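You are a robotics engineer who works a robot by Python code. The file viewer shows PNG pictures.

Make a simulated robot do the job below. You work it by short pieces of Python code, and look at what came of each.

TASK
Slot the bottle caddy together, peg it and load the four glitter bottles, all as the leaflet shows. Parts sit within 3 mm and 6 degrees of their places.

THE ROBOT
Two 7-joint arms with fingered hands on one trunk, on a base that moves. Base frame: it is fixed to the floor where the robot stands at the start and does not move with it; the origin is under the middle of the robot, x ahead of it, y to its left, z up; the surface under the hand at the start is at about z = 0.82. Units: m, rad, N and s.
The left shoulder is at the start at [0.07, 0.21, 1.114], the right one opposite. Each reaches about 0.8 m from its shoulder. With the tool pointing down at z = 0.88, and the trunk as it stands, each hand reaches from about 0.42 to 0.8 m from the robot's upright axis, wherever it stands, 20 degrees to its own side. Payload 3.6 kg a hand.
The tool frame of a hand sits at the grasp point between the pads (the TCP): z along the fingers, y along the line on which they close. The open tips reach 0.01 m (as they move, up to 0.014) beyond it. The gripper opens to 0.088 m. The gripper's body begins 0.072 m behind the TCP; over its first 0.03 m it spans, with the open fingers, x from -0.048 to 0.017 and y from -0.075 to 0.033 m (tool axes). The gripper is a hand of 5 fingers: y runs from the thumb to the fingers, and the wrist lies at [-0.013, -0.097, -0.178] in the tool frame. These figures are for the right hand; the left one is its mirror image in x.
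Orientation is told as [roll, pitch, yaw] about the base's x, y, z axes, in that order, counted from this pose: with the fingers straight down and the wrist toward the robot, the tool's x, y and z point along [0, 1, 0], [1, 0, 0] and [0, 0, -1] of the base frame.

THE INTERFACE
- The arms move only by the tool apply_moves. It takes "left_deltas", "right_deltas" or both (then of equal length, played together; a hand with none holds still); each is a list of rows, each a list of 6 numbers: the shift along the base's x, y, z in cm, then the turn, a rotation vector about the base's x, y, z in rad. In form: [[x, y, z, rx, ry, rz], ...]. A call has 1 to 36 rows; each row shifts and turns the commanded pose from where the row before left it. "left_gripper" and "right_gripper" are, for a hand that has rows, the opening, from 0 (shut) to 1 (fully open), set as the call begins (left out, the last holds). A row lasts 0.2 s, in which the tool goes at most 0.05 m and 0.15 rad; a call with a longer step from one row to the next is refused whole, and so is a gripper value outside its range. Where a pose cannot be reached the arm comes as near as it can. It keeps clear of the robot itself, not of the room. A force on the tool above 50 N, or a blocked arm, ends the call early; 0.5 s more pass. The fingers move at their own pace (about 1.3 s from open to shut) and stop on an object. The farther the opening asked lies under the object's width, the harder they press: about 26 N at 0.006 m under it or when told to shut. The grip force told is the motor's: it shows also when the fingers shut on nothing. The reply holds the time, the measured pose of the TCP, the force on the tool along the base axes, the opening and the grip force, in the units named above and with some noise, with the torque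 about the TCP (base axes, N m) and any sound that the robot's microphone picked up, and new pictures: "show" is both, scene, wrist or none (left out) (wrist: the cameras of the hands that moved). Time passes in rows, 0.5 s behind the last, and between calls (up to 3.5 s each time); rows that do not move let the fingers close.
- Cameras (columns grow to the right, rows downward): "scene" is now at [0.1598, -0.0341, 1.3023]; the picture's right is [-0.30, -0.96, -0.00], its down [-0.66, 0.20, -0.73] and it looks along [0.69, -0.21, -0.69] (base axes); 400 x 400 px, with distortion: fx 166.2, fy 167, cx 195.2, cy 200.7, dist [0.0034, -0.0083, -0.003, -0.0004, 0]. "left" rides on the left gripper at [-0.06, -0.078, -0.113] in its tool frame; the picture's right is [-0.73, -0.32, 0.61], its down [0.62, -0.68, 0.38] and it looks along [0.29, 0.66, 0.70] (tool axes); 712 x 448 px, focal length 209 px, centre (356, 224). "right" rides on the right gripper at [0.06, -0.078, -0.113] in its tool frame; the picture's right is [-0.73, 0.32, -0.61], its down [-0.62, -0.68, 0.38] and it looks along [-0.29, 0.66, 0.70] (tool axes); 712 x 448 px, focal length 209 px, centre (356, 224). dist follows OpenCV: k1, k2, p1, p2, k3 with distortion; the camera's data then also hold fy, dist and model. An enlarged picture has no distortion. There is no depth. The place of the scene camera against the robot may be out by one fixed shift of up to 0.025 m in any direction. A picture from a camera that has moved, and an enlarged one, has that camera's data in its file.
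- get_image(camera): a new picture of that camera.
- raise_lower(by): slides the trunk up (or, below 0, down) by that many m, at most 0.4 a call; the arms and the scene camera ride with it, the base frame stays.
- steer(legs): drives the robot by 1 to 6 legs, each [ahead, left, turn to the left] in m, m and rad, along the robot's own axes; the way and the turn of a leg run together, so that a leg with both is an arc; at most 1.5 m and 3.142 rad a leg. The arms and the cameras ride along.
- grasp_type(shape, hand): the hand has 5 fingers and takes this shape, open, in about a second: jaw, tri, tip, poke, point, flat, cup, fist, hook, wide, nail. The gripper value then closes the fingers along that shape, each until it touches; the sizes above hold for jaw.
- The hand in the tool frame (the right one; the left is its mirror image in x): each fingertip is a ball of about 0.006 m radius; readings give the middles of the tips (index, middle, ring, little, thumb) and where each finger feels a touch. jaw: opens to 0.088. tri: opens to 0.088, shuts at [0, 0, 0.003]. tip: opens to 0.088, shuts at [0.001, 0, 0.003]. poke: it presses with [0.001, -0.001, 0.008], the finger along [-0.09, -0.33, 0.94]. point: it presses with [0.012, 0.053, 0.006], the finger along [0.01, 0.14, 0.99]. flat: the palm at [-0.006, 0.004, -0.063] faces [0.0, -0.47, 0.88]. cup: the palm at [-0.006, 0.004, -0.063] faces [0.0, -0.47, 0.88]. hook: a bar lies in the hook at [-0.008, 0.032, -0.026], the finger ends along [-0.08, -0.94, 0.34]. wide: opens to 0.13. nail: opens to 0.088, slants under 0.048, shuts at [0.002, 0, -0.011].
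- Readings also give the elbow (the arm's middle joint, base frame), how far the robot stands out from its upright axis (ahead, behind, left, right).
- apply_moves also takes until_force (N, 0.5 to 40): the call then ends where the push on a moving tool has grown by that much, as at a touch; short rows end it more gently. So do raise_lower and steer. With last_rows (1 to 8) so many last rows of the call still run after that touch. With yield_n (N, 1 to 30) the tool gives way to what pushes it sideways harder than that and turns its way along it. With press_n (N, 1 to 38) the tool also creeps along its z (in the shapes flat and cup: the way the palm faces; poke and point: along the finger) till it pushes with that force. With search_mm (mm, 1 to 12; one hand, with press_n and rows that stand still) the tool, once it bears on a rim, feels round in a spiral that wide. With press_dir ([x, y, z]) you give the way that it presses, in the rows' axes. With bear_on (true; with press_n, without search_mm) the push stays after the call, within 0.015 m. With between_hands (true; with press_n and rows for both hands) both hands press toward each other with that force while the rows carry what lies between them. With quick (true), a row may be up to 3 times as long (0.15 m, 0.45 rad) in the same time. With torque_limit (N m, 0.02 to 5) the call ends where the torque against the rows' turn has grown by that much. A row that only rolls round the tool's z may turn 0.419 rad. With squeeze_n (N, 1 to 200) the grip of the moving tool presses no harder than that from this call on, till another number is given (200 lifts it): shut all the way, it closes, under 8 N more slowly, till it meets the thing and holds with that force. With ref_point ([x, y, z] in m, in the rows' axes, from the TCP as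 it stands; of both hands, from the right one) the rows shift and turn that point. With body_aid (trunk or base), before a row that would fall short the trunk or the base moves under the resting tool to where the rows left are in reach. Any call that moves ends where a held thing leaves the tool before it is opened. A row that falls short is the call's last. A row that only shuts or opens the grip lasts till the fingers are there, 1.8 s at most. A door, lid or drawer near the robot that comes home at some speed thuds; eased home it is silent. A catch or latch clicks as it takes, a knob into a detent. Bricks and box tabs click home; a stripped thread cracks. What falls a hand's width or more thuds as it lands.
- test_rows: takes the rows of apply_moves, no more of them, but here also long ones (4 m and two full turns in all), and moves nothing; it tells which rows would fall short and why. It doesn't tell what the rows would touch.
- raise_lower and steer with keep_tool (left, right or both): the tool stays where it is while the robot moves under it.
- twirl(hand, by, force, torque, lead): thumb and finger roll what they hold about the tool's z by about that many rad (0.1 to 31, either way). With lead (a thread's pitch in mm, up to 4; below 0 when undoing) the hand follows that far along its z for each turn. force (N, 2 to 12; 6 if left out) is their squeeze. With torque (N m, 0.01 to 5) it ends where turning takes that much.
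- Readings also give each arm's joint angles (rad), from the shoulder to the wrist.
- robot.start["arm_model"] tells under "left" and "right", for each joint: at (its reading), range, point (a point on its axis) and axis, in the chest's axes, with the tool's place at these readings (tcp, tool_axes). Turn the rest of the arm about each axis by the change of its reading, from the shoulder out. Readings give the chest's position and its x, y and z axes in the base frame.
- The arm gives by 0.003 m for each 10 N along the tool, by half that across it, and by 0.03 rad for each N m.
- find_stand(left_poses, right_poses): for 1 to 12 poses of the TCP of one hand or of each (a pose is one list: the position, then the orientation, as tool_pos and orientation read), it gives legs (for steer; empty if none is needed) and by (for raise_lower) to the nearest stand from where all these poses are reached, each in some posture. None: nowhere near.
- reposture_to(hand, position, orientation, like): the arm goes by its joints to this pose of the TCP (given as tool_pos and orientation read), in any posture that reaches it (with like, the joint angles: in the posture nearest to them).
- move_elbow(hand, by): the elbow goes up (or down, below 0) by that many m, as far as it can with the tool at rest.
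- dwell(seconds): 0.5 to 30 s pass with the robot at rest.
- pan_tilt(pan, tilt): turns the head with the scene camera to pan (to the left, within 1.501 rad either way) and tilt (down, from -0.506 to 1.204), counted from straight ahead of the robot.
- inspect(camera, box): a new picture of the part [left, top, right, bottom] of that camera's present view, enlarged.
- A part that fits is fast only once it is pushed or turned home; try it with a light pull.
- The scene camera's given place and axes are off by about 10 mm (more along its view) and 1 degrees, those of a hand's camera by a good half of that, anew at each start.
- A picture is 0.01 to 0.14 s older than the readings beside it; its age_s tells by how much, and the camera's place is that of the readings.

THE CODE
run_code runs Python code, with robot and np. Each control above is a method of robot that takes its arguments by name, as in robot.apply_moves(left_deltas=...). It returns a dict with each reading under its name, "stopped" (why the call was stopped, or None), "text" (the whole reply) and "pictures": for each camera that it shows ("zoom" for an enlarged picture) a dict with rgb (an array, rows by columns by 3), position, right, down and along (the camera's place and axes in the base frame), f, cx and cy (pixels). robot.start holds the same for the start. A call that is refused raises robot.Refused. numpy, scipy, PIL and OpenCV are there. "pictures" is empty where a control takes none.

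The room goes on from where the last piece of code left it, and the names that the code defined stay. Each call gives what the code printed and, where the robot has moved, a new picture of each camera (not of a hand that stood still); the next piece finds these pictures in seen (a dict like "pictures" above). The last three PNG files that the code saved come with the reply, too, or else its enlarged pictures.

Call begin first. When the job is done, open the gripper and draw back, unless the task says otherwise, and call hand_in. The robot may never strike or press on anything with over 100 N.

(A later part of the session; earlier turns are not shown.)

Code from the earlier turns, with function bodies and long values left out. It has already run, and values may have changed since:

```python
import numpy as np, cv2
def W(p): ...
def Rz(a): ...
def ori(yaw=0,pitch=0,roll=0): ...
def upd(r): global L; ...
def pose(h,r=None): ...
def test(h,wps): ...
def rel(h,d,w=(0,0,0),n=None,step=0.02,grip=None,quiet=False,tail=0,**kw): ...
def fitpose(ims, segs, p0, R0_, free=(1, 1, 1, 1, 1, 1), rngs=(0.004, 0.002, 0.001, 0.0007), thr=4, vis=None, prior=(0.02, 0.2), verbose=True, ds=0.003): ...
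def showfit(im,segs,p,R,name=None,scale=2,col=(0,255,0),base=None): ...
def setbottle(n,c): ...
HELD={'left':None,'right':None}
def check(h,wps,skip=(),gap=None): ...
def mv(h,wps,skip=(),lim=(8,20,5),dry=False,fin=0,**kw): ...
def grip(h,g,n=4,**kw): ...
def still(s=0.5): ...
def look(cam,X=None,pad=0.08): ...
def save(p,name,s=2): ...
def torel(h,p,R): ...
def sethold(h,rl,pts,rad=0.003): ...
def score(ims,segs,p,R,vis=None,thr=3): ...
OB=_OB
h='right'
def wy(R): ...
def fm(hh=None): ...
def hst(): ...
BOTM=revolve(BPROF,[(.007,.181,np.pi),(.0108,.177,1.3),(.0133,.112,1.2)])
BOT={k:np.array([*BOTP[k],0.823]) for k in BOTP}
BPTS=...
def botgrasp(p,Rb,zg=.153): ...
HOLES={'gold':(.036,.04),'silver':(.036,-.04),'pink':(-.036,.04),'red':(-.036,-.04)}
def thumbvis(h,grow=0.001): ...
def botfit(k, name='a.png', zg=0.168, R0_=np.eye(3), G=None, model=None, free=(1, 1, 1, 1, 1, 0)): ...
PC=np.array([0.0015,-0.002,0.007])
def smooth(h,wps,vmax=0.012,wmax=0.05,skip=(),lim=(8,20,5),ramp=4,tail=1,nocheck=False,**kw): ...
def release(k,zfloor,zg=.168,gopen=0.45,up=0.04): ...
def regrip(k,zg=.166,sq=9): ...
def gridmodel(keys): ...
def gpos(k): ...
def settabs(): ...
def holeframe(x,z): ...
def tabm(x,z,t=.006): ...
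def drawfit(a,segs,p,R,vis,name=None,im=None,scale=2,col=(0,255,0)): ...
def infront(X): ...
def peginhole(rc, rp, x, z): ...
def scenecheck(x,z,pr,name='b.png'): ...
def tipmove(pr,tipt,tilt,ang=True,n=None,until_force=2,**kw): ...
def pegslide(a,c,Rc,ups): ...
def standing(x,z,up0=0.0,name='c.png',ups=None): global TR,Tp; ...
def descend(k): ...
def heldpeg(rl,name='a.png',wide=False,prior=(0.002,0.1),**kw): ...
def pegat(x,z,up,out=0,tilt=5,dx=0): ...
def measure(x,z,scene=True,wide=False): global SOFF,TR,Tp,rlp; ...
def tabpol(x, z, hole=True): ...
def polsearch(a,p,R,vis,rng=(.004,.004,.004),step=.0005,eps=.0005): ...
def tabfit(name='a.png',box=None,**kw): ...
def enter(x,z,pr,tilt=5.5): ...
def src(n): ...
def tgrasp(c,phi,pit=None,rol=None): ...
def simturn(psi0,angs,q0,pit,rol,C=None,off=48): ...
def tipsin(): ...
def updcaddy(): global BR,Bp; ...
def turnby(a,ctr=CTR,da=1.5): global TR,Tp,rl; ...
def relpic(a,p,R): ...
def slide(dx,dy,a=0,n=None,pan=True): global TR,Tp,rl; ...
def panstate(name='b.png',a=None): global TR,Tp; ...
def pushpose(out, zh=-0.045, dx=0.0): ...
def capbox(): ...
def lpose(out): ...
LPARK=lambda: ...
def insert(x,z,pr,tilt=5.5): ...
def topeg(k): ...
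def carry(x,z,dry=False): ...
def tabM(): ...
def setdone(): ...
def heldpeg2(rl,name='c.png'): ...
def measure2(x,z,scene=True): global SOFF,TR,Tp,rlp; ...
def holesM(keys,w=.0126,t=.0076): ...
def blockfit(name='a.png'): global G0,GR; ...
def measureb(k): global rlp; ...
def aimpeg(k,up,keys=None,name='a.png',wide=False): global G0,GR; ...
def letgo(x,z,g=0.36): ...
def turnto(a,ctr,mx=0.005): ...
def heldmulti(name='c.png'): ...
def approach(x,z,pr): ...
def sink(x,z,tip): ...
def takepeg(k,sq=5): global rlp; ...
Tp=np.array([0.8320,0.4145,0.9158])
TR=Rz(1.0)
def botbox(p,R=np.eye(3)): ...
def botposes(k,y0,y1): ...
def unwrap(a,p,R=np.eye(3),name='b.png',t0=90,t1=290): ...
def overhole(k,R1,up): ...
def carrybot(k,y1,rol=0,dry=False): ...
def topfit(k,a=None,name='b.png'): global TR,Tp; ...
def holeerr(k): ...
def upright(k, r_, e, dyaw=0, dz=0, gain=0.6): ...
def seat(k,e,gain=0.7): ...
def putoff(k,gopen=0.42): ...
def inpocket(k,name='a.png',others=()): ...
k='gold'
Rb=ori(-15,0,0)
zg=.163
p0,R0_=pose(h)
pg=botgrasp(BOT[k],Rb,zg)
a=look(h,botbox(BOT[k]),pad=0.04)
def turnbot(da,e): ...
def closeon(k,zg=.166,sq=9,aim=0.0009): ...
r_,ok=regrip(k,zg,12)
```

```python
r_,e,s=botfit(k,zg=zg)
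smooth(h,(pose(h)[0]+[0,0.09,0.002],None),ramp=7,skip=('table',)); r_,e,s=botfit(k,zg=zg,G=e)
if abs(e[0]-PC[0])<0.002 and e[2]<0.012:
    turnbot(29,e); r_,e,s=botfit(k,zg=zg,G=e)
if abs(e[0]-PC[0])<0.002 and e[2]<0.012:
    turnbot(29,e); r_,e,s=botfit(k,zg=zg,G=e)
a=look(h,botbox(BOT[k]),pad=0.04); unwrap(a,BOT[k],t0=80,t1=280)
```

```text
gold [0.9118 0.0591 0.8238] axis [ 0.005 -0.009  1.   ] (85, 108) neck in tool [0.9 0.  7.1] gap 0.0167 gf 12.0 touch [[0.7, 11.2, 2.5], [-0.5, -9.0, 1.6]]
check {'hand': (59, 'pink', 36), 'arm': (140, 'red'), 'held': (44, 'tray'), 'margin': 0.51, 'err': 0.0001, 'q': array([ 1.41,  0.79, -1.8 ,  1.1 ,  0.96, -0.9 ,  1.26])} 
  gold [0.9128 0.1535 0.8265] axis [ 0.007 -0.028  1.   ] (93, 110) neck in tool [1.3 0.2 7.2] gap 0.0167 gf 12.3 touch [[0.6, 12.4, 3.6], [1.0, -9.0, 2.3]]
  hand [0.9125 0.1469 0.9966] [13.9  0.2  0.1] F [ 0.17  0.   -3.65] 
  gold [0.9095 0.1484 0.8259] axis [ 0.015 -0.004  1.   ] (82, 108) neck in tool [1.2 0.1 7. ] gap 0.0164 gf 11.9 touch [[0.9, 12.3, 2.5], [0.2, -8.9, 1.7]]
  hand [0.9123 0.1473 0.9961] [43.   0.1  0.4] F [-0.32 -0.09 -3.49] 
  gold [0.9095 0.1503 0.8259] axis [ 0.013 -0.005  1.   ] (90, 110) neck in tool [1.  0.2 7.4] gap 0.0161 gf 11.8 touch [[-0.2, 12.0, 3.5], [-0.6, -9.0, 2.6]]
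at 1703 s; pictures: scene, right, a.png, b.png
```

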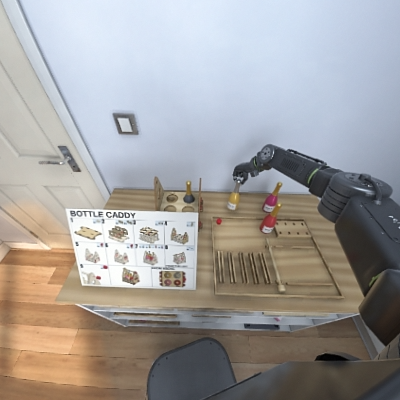

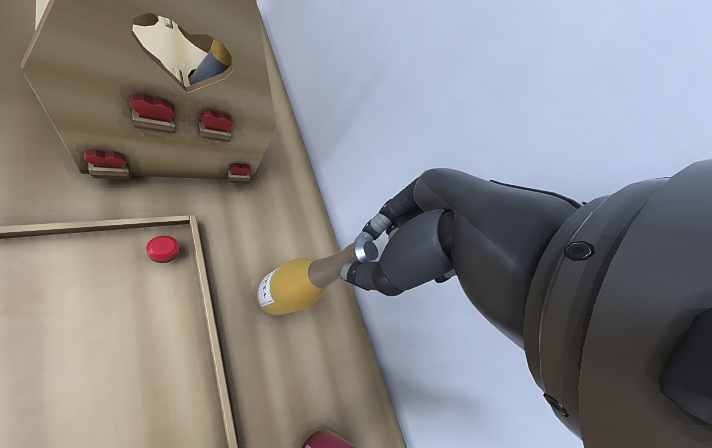

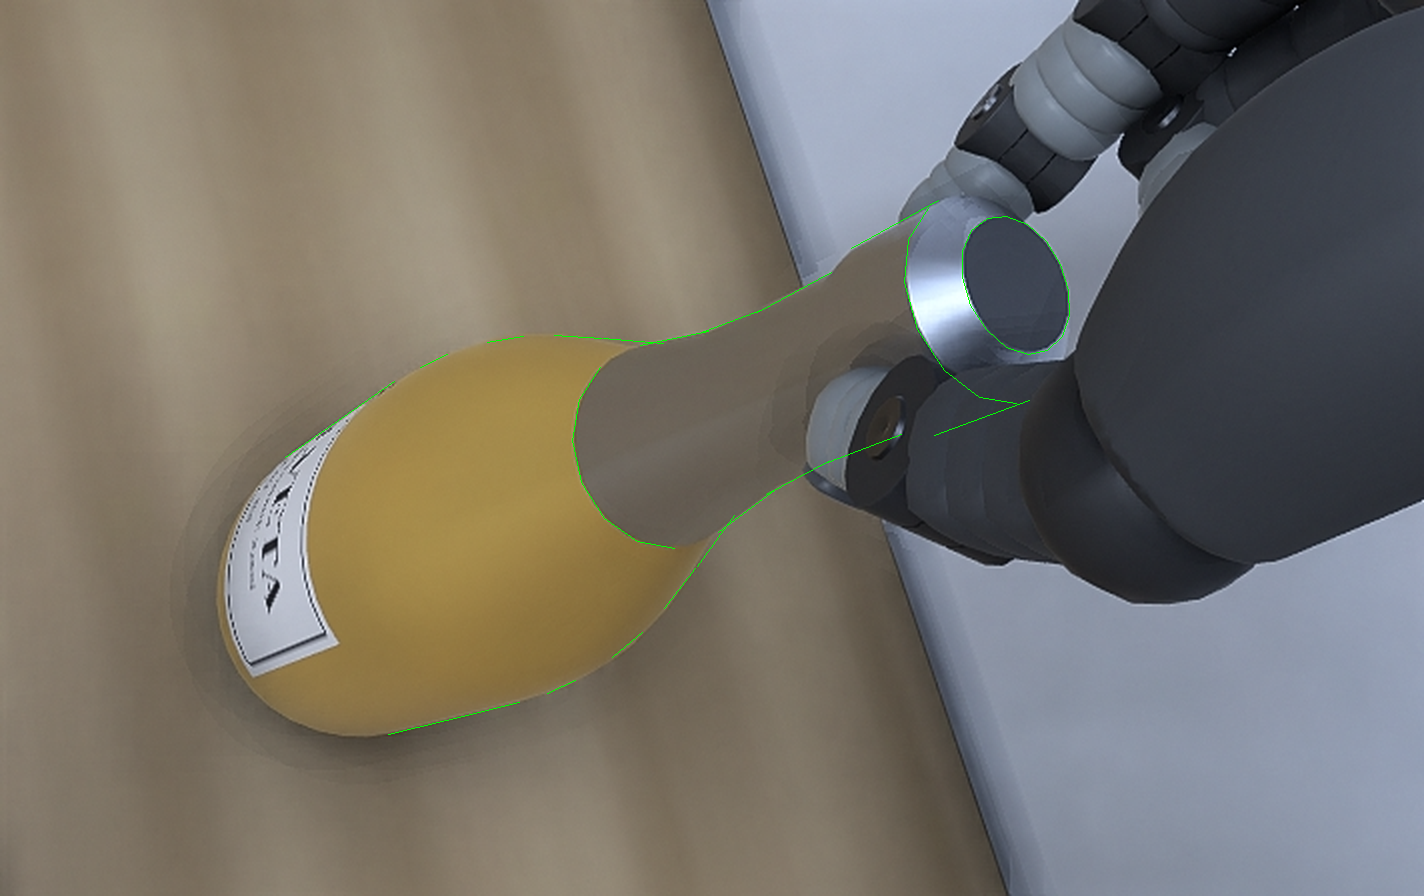

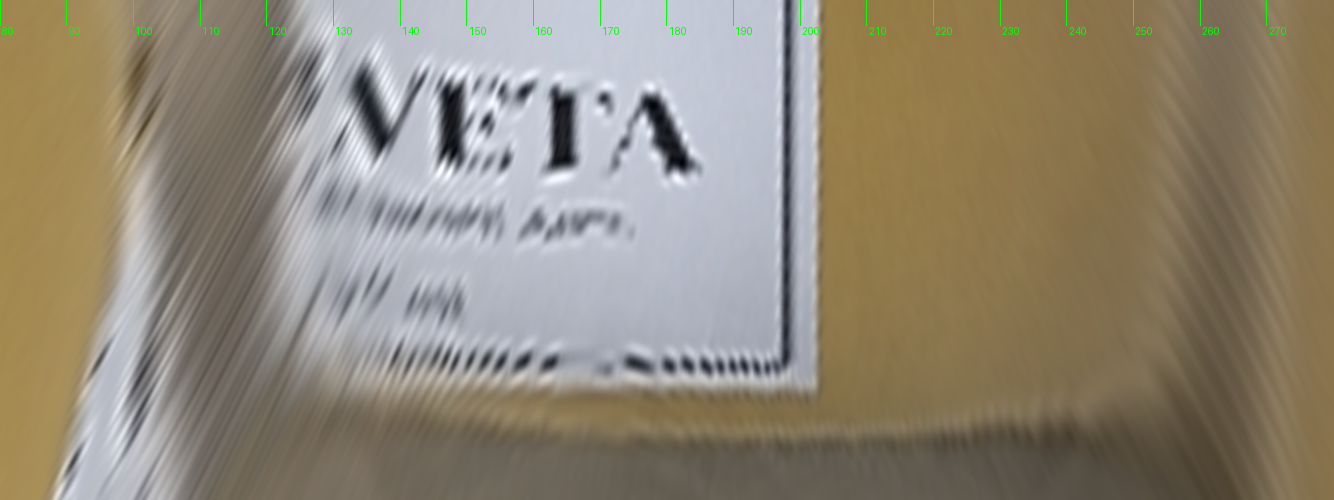

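```python
r=rel(h,[0,0,-0.010],n=14,quiet=True,until_force=2.2); still(0.5); hst()
release(k,0.817,zg,gopen=0.45,up=0.004)
Rb=ori(-17,0,0)
mv(h,[(botgrasp(BOT[k],ori(13,0,0),zg)+[0,0,0.004],ori(13,0,0)),(botgrasp(BOT[k],Rb,zg),Rb)],skip=(k,),step=0.008,until_force=2.5)
r_,ok=closeon(k,zg,12)
for i in range(2):
    if not ok: r_,ok=regrip(k,zg,12)
print(ok)
a=look(h,botbox(BOT[k]),pad=0.04); unwrap(a,BOT[k],pose(h)[1]@r_[1]@np.eye(3) if False else np.eye(3),t0=60,t1=260)
wps=carrybot(k,28,dry=True); print(test(h,wps)[:100])
```

```text
hand [0.9134 0.1459 0.9919] [43.   0.1  0.4] F [ 0.02  0.16 -2.29] 
  hand [0.9134 0.1458 0.9919] [43.   0.1  0.4] F [-0.07  0.2  -2.39] 
  hand [0.9129 0.1461 0.9918] [42.9  0.1  0.4] F [-0.51 -0.04 -0.6 ] 
  gold [0.9107 0.1493 0.8215] axis [ 0.016 -0.008  1.   ] (89, 108) neck in tool [0.9 0.5 6.9] gap 0.0164 gf 11.8 touch [[-0.2, 11.7, 2.8], [0.8, -9.2, 1.4]]
  gold [0.9104 0.1492 0.8219] axis [-0.006 -0.     1.   ] (96, 111) neck in tool [ 4.5 -1.8  5.9] gap 0.0397 gf 0.0 touch []
  hand [0.9127 0.1476 0.9933] [43.   0.1  0.2] F [ 0.34 -0.51 -0.9 ] 
check {'hand': (67, 'wall', 34), 'arm': (142, 'wall'), 'held': (999,), 'margin': 0.48, 'err': 0.0002, 'q': array([ 1.36,  0.78, -1.73,  1.08,  0.93, -0.93,  1.28])} 
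t=1713.1 stop=None baseT=(0.157,0.291,19.9) chest_z=1.3211
 right: p=[0.9126 0.1481 0.9921] ypr=[-16.9   0.    0.1] F=[ 0.9 -0.7  0. ] M=[-0.05  0.01  0.  ] gap=0.0397 gf=0.2 el=[0.578 0.017 1.265] q=[ 1.35  0.79 -1.7   1.09  0.91 -0.94  1.27]
  | stops so far: 1
  arm clear (145, 'ER')
  gold [0.9112 0.1501 0.8216] axis [-0.002  0.005  1.   ] (91, 110) neck in tool [ 2.6 -2.4  7.6] gap 0.0397 gf 0.2 touch []
  gold [0.9108 0.1502 0.8204] axis [-0.     0.005  1.   ] (96, 112) neck in tool [ 1.6 -2.1  7.2] gap 0.0397 gf 0.1 touch []
  gold [0.9108 0.1502 0.8204] axis [-0.001  0.005  1.   ] (98, 112) neck in tool [ 1.1 -2.2  7.6] gap 0.0397 gf 0.1 touch []
  gold [0.9108 0.1502 0.8206] axis [-0.001  0.005  1.   ] (94, 109) neck in tool [ 1.1 -2.2  7.4] gap 0.0141 gf 11.9 touch [[1.0, 8.7, 2.7], [-0.5, -12.6, 1.9]]
  hand [0.9135 0.1481 0.9939] [-16.9   0.1   0.1] F [ 0.06  0.08 -3.4 ] 
  gold [0.9091 0.1503 0.8229] axis [0.003 0.001 1.   ] (90, 109) neck in tool [ 0.9 -2.1  7.9] gap 0.0139 gf 12.3 touch [[-0.2, 9.1, 3.2], [-0.3, -11.7, 3.0]]
  gold [0.9095 0.1517 0.8231] axis [ 0.    -0.004  1.   ] (89, 109) neck in tool [ 1.5 -2.1  7.7] gap 0.0138 gf 12.2 touch [[-0.4, 8.5, 3.1], [0.9, -11.0, 2.6]]
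True
{'hand': (46, 'wall', 34), 'arm': (133, 'wall'), 'held': (15, 'ER'), 'margin': 0.43, 'err': 0.0002, 'q': array([ 1.57,  0.29, -1.68,  0.92,  1.28, -0.93,  0.61])}
every row is in reach
right fingertips at the last pose, as now bent (base frame): [[0.988, 0.055, 1
at 1723 s; pictures: scene, right, a.png, b.png
```

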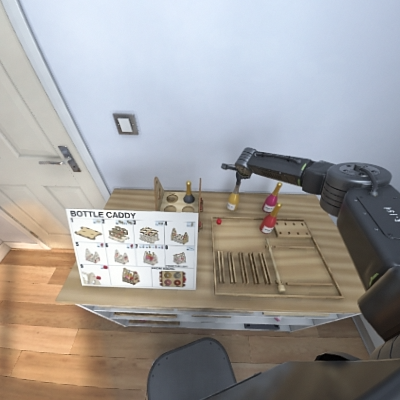

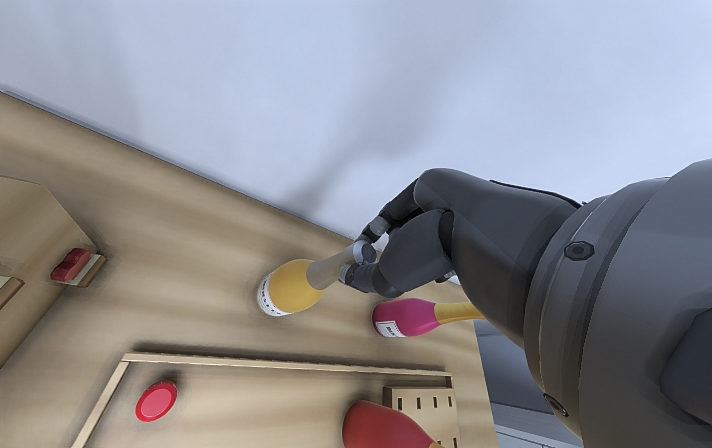

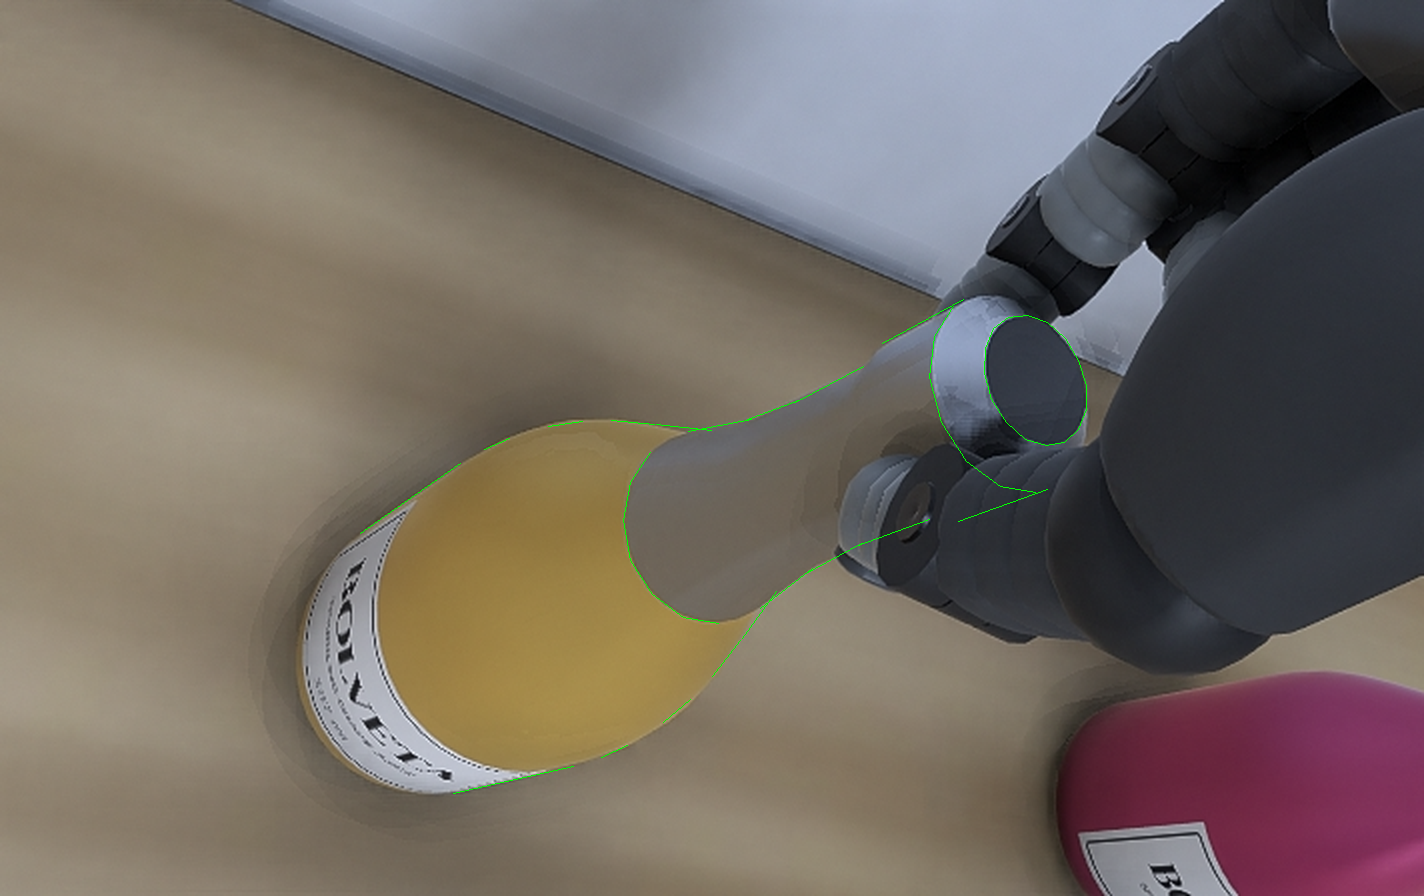

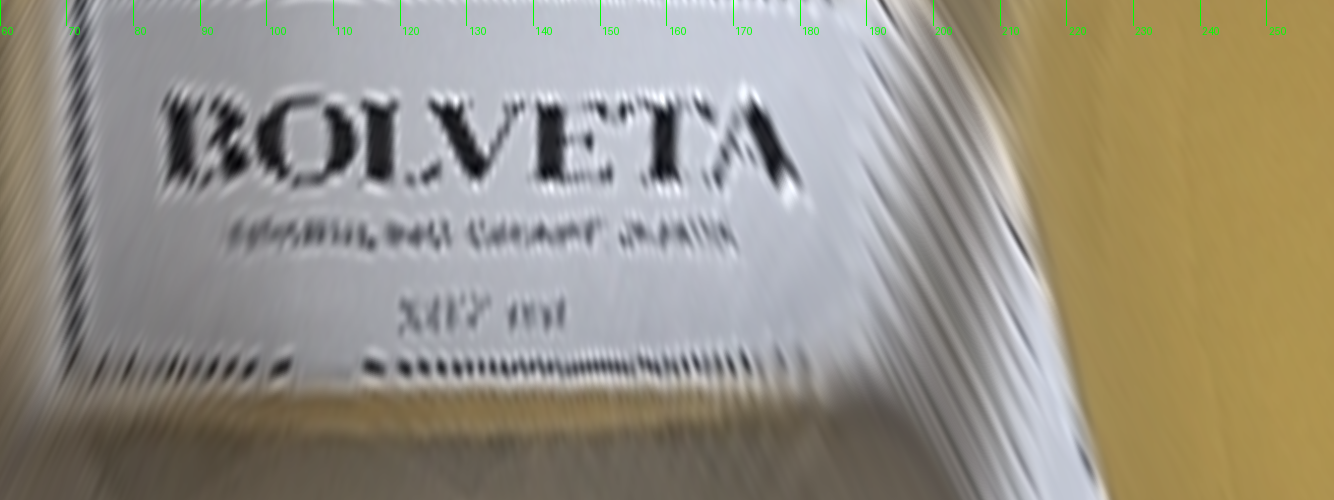

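```python
def gripok(e): return abs(e[0]-PC[0])<0.002 and e[2]<0.0135
r_,e,s=botfit(k,zg=zg)
turnbot(48.7,e); r_,e,s=botfit(k,zg=zg,G=e); assert gripok(e)
R1=pose(h)[1]; b=overhole(k,R1,0.02)-[0,0.1*HOLES[k][1],0]
smooth(h,[(np.array([0.928,0.235,1.03]),R1),(np.array([0.935,0.26,1.165]),R1)],ramp=7,lim=(8,20,8)); r_,e,s=botfit(k,zg=zg,G=e); assert gripok(e)
smooth(h,[(np.array([0.935,0.435,1.165]),R1),(np.r_[b[:2],1.135],R1),(b,R1)],ramp=7,lim=(8,20,8)); still(0.7); hst()
r_,e,s=botfit(k,zg=zg,G=e); a=topfit(k); d=holeerr(k)
b=look('scene',np.array([Tp+TR@[x_,y_,z_] for x_ in(-.06,.08) for y_ in(-.095,.095) for z_ in(0,0.12)]),pad=0.0); save(b,'c.png',3)
```

```text
gold [0.9095 0.1517 0.823 ] axis [ 0.    -0.004  1.   ] (90, 109) neck in tool [ 1.5 -2.1  7.8] gap 0.0138 gf 12.2 touch [[-0.4, 8.5, 3.1], [0.9, -11.0, 2.6]]
  hand [0.9141 0.15   0.9943] [31.8 -0.2 -0.1] F [-0.36  0.16 -3.36] 
  gold [0.9099 0.1488 0.8229] axis [0.007 0.008 1.   ] (91, 110) neck in tool [ 0.6 -2.2  7.6] gap 0.013 gf 12.4 touch [[-0.1, 9.6, 4.1], [0.1, -10.5, 2.7]]
check {'hand': (45, 'wall', 36), 'arm': (130, 'wall'), 'held': (47, 'tray'), 'margin': 0.45, 'err': 0.0001, 'q': array([ 1.6 ,  0.64, -1.55,  0.87,  1.54, -0.97,  0.03])} 
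t=1730.5 stop=stopped in row 6 (right hand): the held thing left the tool; the commanded pose is now the measured one baseT=(0.157,0.291,19.9) chest_z=1.3238
 right: p=[0.9164 0.1624 0.9989] ypr=[31.7 -0.2 -0.1] F=[-0.2  0.9 -0.1] M=[-0.03  0.01 -0.02] gap=0.0 gf=4.7 el=[0.57  0.004 1.258] q=[ 1.27  0.82 -1.52  0.92  1.61 -0.66 -0.17]
  | right_touch: [-, -, -, -, [-0.0049, -0.0057, 0.0023]]
  | stops so far: 1
  | stopped in row 6 (right hand): the held thing left the tool; the commanded pose is now the measured one
Traceback (most recent call last):
  File "code323", line 5, in <module>
    smooth(h,[(np.array([0.928,0.235,1.03]),R1),(np.array([0.935,0.26,1.165]),R1)],ramp=7,lim=(8,20,8)); r_,e,s=botfit(k,zg=zg,G=e); assert gripok(e)
    ~~~~~~^^^^^^^^^^^^^^^^^^^^^^^^^^^^^^^^^^^^^^^^^^^^^^^^^^^^^^^^^^^^^^^^^^^^^^^^^^^^^^^^^^^^^^^^^^^^^
  File "code162", line 14, in smooth
    if r['stopped']: br(r,h); raise RuntimeError('stopped')
                              ^^^^^^^^^^^^^^^^^^^^^^^^^^^^^
RuntimeError: stopped
at 1731 s; pictures: scene, right, a.png
```

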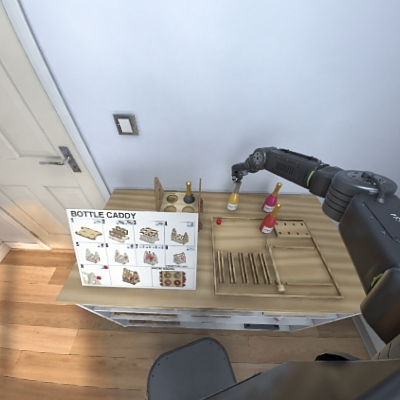

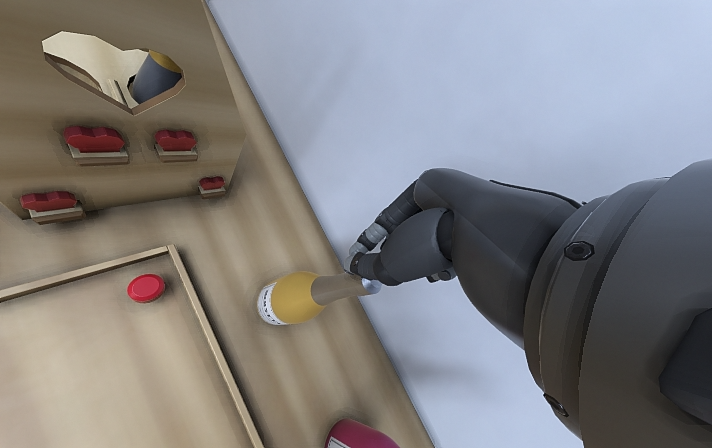

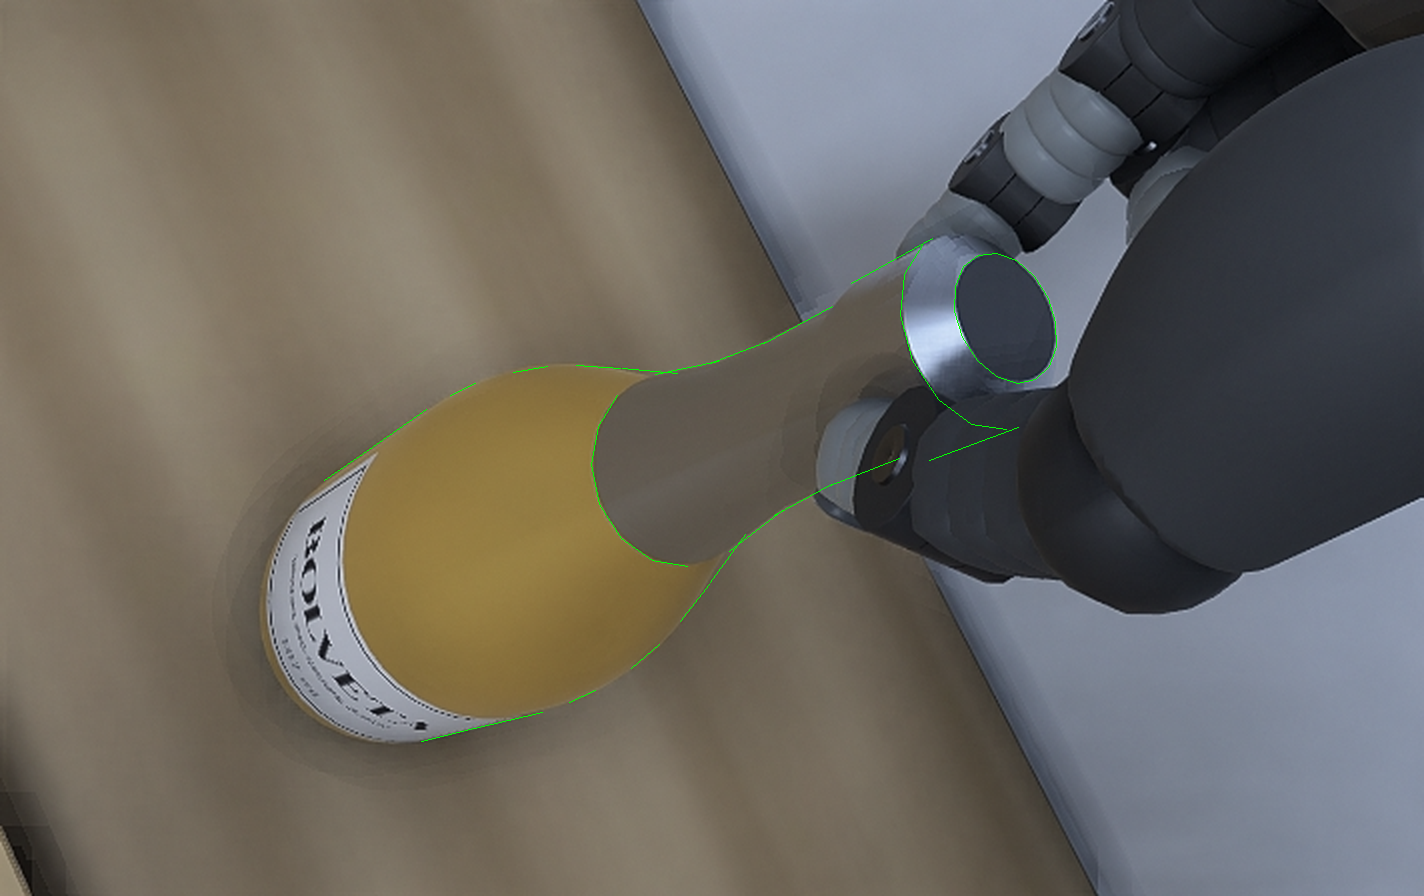

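```python
HELD[h]=None; still(2.0); hst(); print(L['text'][-600:])
b=look('scene',botbox(BOT[k]),pad=0.3); save(b,'c.png',2.5)
a=look(h,botbox(BOT[k]),pad=0.1); save(a,'b.png',2)
```

```text
hand [0.916  0.1623 0.9991] [31.7 -0.2 -0.1] F [-0.28  0.38  0.  ] 
e: 12.0
right_shape: tip
right_fingertips: [[0.0012, 0.0028, 0.0029], [-0.0075, -0.002, -0.0493], [-0.0211, -0.0039, -0.0553], [-0.0307, -0.0036, -0.0593], [-0.001, -0.0049, 0.0023]]
right_joint angles: [1.267, 0.826, -1.517, 0.922, 1.611, -0.665, -0.168]
right_elbow: [0.5218, -0.228, 1.2538]
trunk travel left (down, up): [-0.859, 0.081]
robot x, y, heading: [0.2623, 0.2016, -0.073]
stands out: [0.706, 0.267, 0.57, 0.483]
chest position: [0.2655, 0.2065, 1.3238]
chest axes: [[0.9975, -0.0711, -0.0025], [0.0711, 0.9975, -0.0002], [0.0025, 0.0, 1.0]]
head pan, tilt: [-0.3, 0.799]
stops so far: 1
at 1733 s; pictures: scene, c.png, b.png
```

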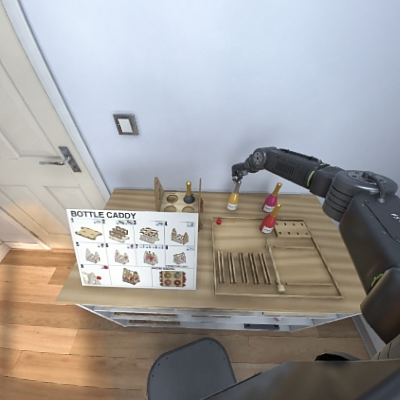

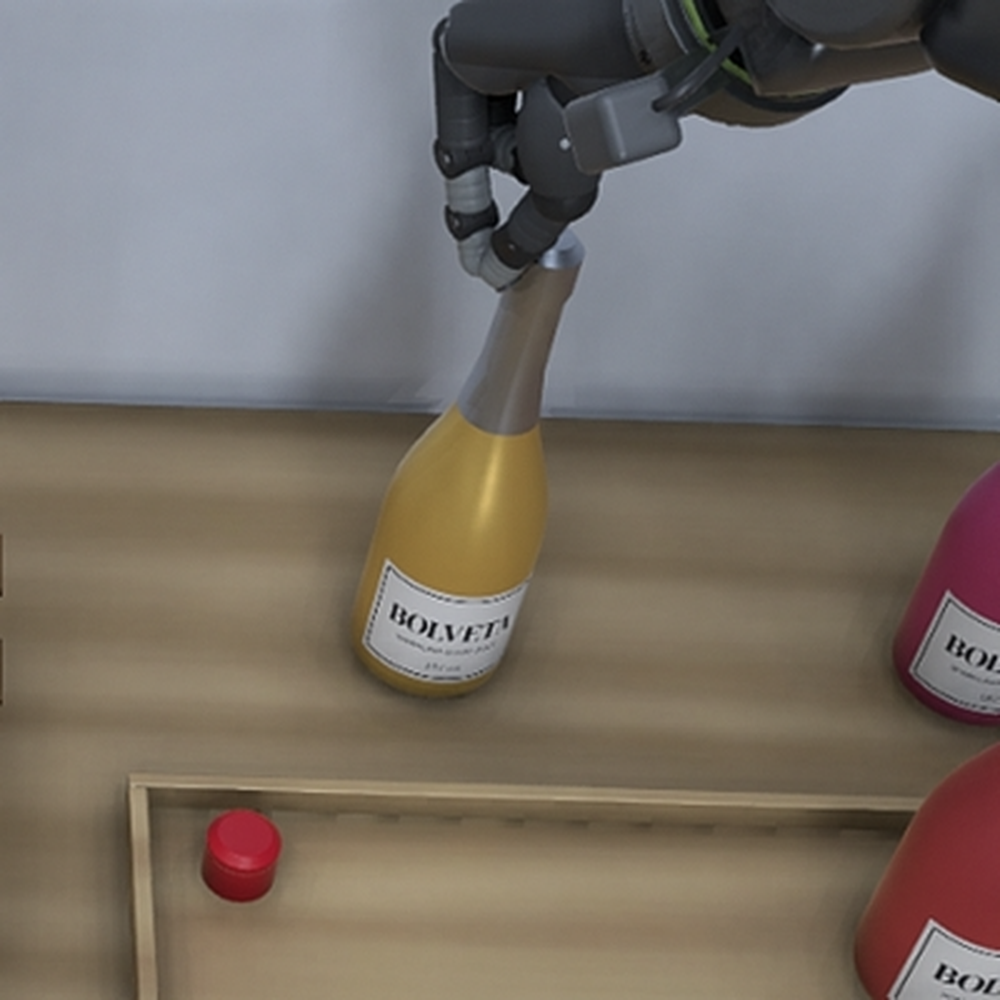

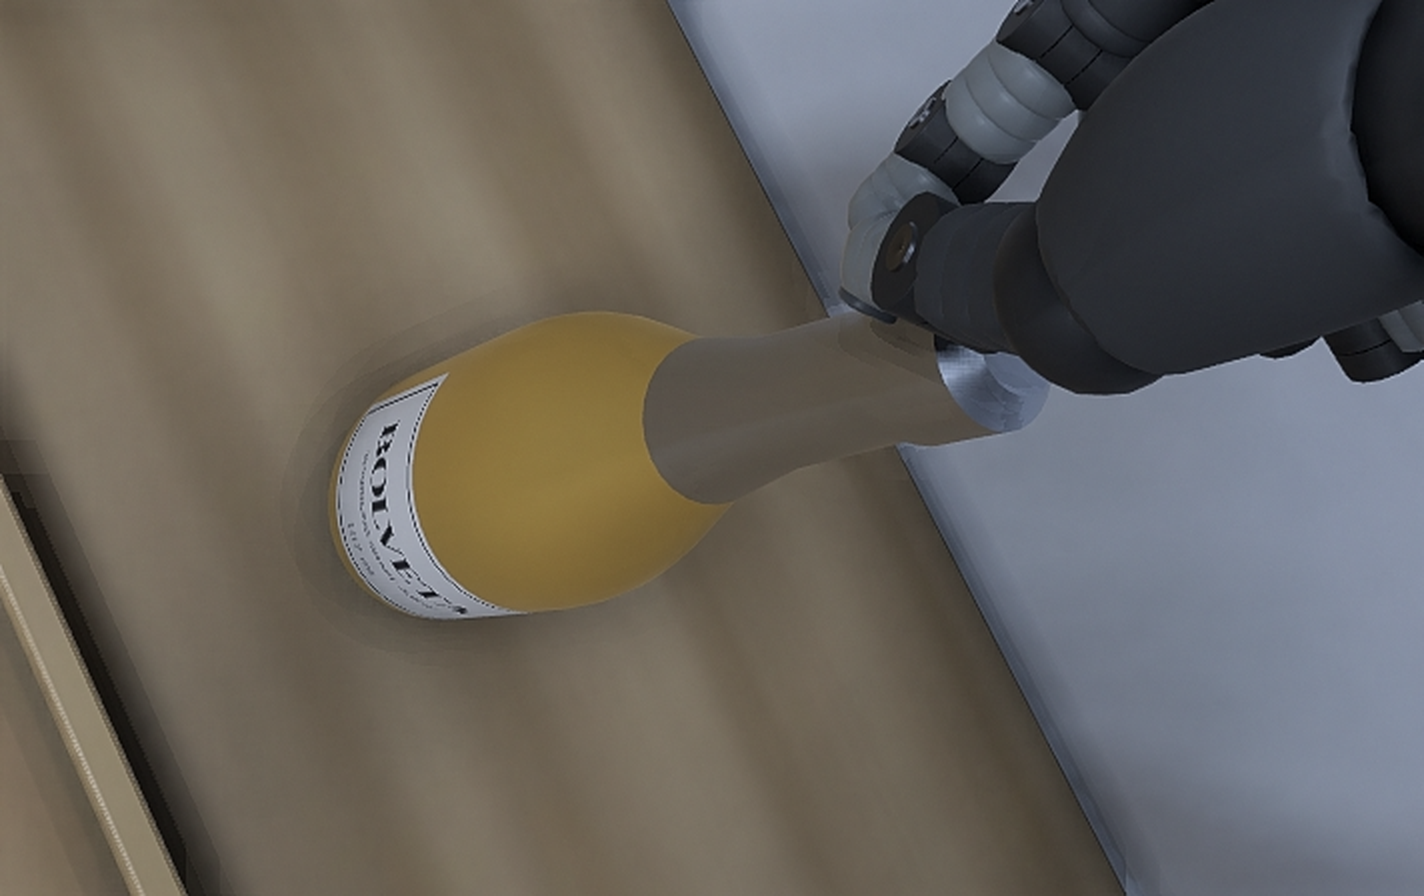

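```python
print(L.get(h+'_touch'))
p0,R0_=pose(h)
rel(h,R0_@[0.008,0,0],n=5,tail=1,quiet=True); hst()
rel(h,[0,0,0.035],n=5,tail=2,quiet=True,until_force=2.5); hst()
grip(h,0.45,n=4,quiet=True,squeeze_n=7)
BOT[k]=np.array([0.915,0.147,0.8207]); best=None
a=look(h,botbox(BOT[k]),pad=0.15)
for du in(-.008,0,.008):
    for dv in(-.008,0,.008):
        vis=thumbvis(h); p,R=fitpose([a],BOTM,BOT[k]+[du,dv,0],np.eye(3),free=(1,1,0,0,0,0),vis=vis,thr=3,verbose=False,ds=0.0015,rngs=(.005,.003,.001,.0007)); s=score([a],BOTM,p,R,vis,3)
        if best is None or s[0]>best[0][0]: best=(s,p)
print(best); BOT[k]=best[1]; setbottle(k,BOT[k]); showfit(a,BOTM,BOT[k],np.eye(3),'a.png'); unwrap(a,BOT[k])
```

```text
None
  hand [0.912  0.1682 1.0004] [31.7 -0.1 -0.1] F [ 0.31  0.03 -0.1 ] 
  hand [0.9107 0.1686 1.0352] [31.7 -0.2 -0.1] F [0.05 0.3  0.16] 
((75, 106), array([0.9107, 0.1544, 0.8207]))
at 1738 s; pictures: scene, right, a.png, b.png
```

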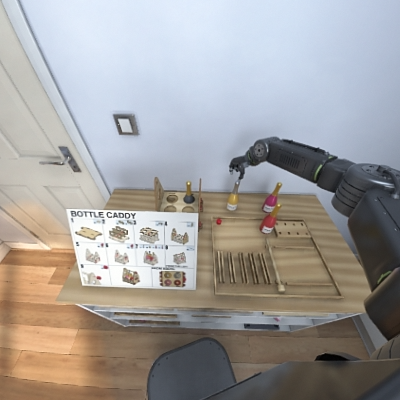

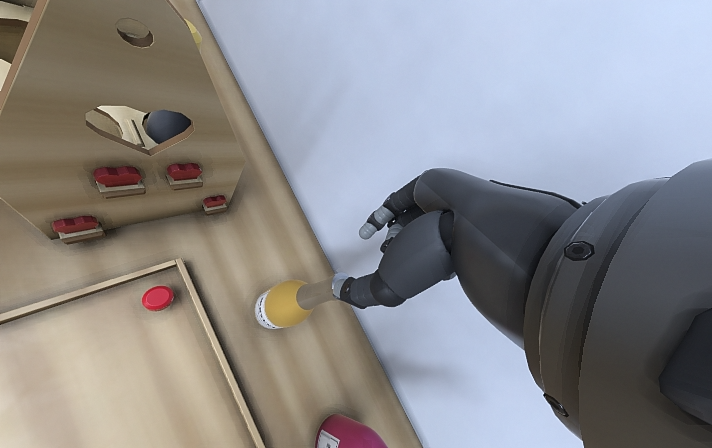

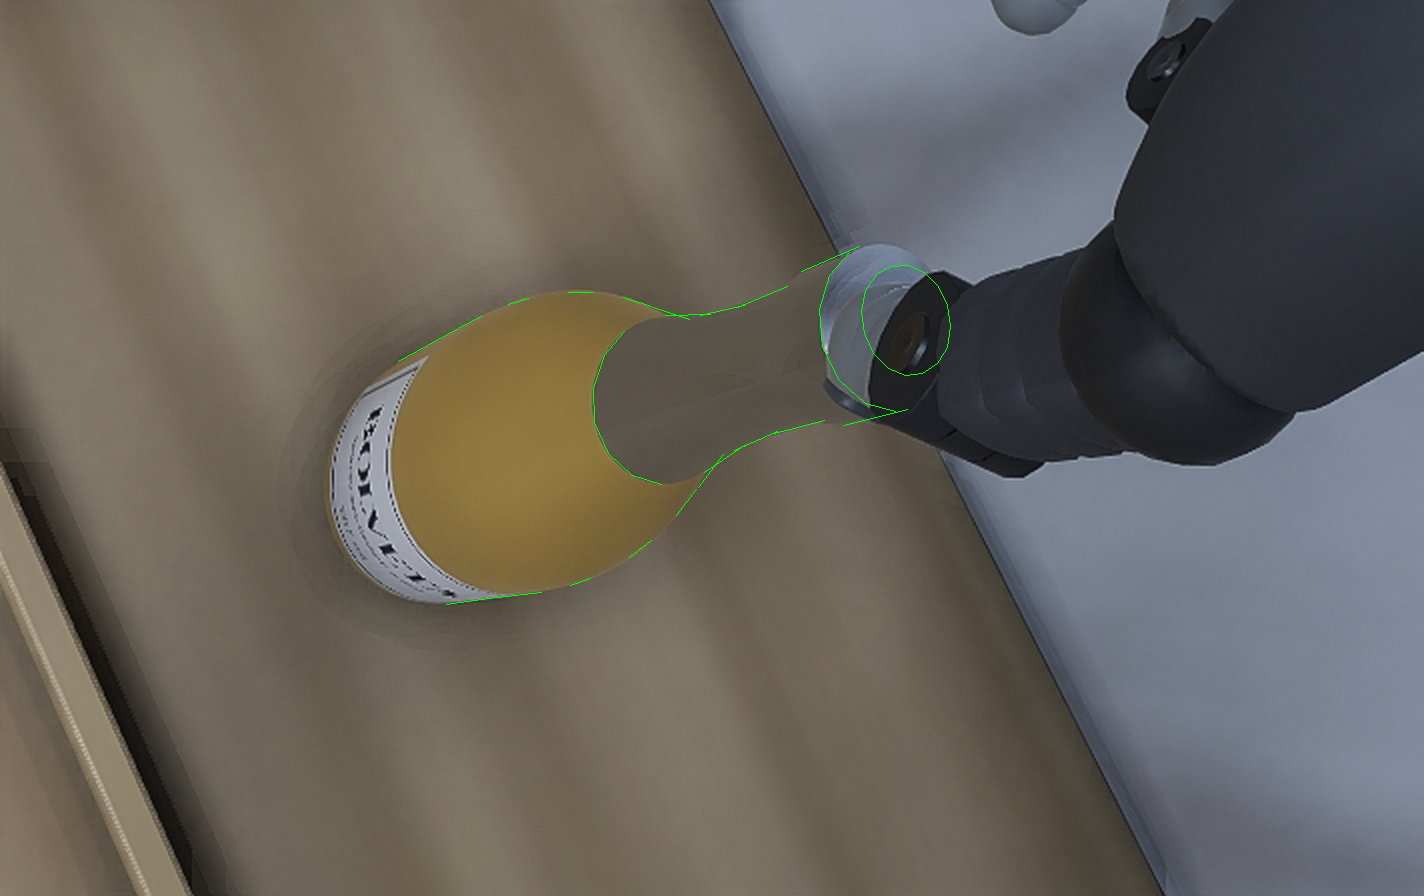

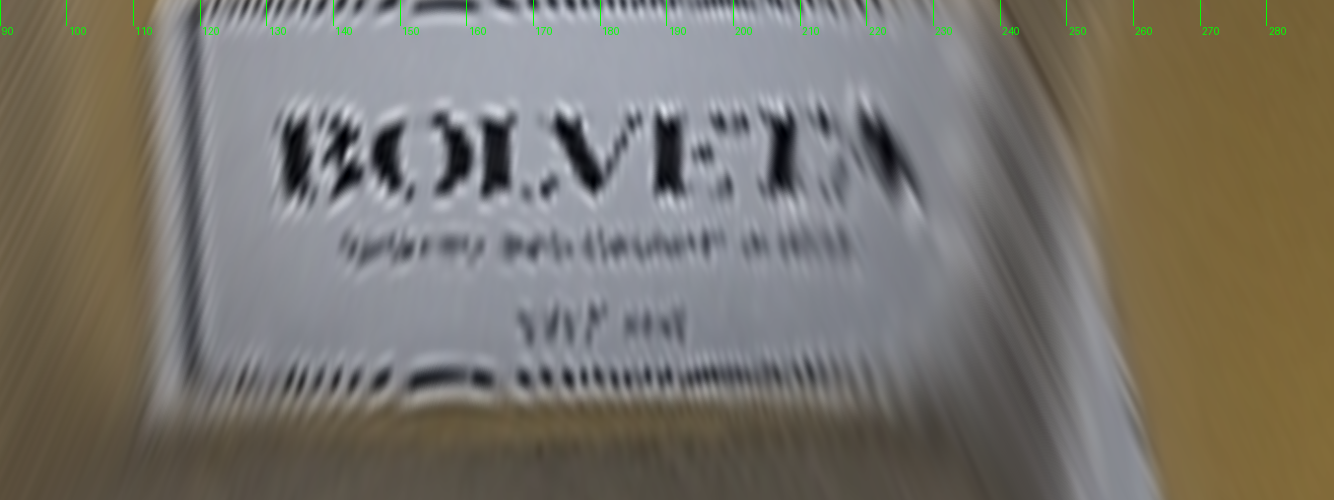

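```python
import inspect as _i
import re,glob
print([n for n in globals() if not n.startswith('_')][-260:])
print(PC, zg, k)
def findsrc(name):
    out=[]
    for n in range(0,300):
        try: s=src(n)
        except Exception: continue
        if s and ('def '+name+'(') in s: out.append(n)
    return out
for nm in ['botfit','mv','rel','grip','topfit','check']:
    print(nm,findsrc(nm))
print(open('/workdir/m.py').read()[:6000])
```

```text
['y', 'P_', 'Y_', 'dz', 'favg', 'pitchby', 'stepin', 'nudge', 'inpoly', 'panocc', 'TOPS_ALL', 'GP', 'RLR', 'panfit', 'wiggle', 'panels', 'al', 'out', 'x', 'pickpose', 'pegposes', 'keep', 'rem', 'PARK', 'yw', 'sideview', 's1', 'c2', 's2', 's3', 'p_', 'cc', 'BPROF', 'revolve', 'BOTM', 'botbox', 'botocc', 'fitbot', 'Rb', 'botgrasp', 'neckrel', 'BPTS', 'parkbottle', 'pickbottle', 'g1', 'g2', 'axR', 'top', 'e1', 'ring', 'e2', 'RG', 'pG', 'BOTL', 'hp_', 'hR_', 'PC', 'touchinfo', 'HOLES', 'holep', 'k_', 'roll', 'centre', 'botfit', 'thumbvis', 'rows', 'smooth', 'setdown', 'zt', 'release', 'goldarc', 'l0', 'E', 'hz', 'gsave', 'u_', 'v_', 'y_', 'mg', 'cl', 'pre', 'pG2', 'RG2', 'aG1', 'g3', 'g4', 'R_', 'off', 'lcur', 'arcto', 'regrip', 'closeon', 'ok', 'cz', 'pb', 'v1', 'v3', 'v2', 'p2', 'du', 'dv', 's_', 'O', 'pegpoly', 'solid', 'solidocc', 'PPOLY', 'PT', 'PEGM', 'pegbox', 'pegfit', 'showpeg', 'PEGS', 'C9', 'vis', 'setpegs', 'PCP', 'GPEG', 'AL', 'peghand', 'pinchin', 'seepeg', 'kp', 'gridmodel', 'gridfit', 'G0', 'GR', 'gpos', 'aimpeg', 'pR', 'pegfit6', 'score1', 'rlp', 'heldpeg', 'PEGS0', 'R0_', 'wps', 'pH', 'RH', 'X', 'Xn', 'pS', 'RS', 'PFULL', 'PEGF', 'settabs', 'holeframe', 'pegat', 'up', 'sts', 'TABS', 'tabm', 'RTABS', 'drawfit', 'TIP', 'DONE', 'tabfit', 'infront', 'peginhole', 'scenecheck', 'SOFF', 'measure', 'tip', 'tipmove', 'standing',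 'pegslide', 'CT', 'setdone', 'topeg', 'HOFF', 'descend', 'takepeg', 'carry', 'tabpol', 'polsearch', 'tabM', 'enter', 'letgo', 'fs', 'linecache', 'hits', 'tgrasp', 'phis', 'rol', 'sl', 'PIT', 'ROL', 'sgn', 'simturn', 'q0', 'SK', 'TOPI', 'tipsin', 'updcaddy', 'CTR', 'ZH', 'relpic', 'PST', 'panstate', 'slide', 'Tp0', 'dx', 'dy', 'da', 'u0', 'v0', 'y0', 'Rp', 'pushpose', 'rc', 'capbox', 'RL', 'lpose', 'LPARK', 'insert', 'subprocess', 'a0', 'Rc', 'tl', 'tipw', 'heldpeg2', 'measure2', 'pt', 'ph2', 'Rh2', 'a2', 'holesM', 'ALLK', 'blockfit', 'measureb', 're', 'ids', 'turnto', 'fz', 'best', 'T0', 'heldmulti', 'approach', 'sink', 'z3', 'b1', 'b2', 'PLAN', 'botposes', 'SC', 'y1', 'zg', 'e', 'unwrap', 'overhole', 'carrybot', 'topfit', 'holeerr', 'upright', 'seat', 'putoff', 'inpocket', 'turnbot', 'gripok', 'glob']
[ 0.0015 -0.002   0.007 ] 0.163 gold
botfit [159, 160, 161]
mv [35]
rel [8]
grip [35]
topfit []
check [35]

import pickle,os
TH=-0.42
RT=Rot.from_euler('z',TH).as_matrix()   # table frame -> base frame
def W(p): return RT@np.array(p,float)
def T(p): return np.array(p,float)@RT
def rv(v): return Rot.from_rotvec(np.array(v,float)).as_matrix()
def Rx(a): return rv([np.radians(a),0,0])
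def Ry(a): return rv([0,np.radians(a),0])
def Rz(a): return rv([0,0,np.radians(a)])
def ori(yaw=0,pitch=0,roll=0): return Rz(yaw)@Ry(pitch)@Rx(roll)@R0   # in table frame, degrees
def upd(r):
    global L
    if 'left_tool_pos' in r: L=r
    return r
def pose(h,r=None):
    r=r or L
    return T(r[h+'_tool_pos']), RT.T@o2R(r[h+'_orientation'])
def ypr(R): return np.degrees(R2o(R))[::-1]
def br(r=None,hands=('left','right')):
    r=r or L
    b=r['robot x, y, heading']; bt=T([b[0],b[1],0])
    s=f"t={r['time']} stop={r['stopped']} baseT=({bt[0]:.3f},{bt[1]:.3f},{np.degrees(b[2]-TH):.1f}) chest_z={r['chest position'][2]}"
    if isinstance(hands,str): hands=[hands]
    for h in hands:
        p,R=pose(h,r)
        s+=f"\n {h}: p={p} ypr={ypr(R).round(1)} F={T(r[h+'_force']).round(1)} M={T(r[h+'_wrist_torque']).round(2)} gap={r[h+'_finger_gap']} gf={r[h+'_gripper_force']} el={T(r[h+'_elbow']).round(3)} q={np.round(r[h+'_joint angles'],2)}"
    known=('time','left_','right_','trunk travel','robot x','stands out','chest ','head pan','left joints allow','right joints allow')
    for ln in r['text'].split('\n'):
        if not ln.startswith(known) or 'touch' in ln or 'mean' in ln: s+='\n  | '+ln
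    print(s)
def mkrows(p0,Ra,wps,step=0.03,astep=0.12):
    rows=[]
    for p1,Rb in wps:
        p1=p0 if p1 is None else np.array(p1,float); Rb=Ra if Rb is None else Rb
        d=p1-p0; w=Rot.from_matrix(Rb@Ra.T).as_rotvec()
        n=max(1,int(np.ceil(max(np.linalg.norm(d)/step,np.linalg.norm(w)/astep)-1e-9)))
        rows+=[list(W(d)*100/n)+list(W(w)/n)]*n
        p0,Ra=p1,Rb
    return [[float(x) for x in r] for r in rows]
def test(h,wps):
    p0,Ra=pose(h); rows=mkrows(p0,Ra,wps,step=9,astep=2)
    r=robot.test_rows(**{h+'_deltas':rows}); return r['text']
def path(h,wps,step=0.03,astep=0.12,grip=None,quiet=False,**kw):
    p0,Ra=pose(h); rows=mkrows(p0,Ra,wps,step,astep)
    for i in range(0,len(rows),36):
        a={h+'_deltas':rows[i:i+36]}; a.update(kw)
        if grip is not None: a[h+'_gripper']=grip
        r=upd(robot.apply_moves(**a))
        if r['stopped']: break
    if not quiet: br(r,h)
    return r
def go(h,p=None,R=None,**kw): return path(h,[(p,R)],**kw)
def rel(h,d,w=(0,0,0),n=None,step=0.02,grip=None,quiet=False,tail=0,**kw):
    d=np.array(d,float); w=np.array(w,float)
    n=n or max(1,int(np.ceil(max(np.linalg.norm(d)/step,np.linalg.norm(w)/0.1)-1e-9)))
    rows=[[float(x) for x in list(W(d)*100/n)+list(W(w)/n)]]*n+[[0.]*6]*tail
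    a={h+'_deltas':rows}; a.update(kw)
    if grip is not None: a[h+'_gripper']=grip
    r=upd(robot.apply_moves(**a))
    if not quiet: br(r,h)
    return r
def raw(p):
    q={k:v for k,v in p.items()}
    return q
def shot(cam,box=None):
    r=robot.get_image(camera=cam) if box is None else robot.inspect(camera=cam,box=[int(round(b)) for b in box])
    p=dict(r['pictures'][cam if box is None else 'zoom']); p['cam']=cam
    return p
at 1738 s; pictures: none, as the robot has not moved
```

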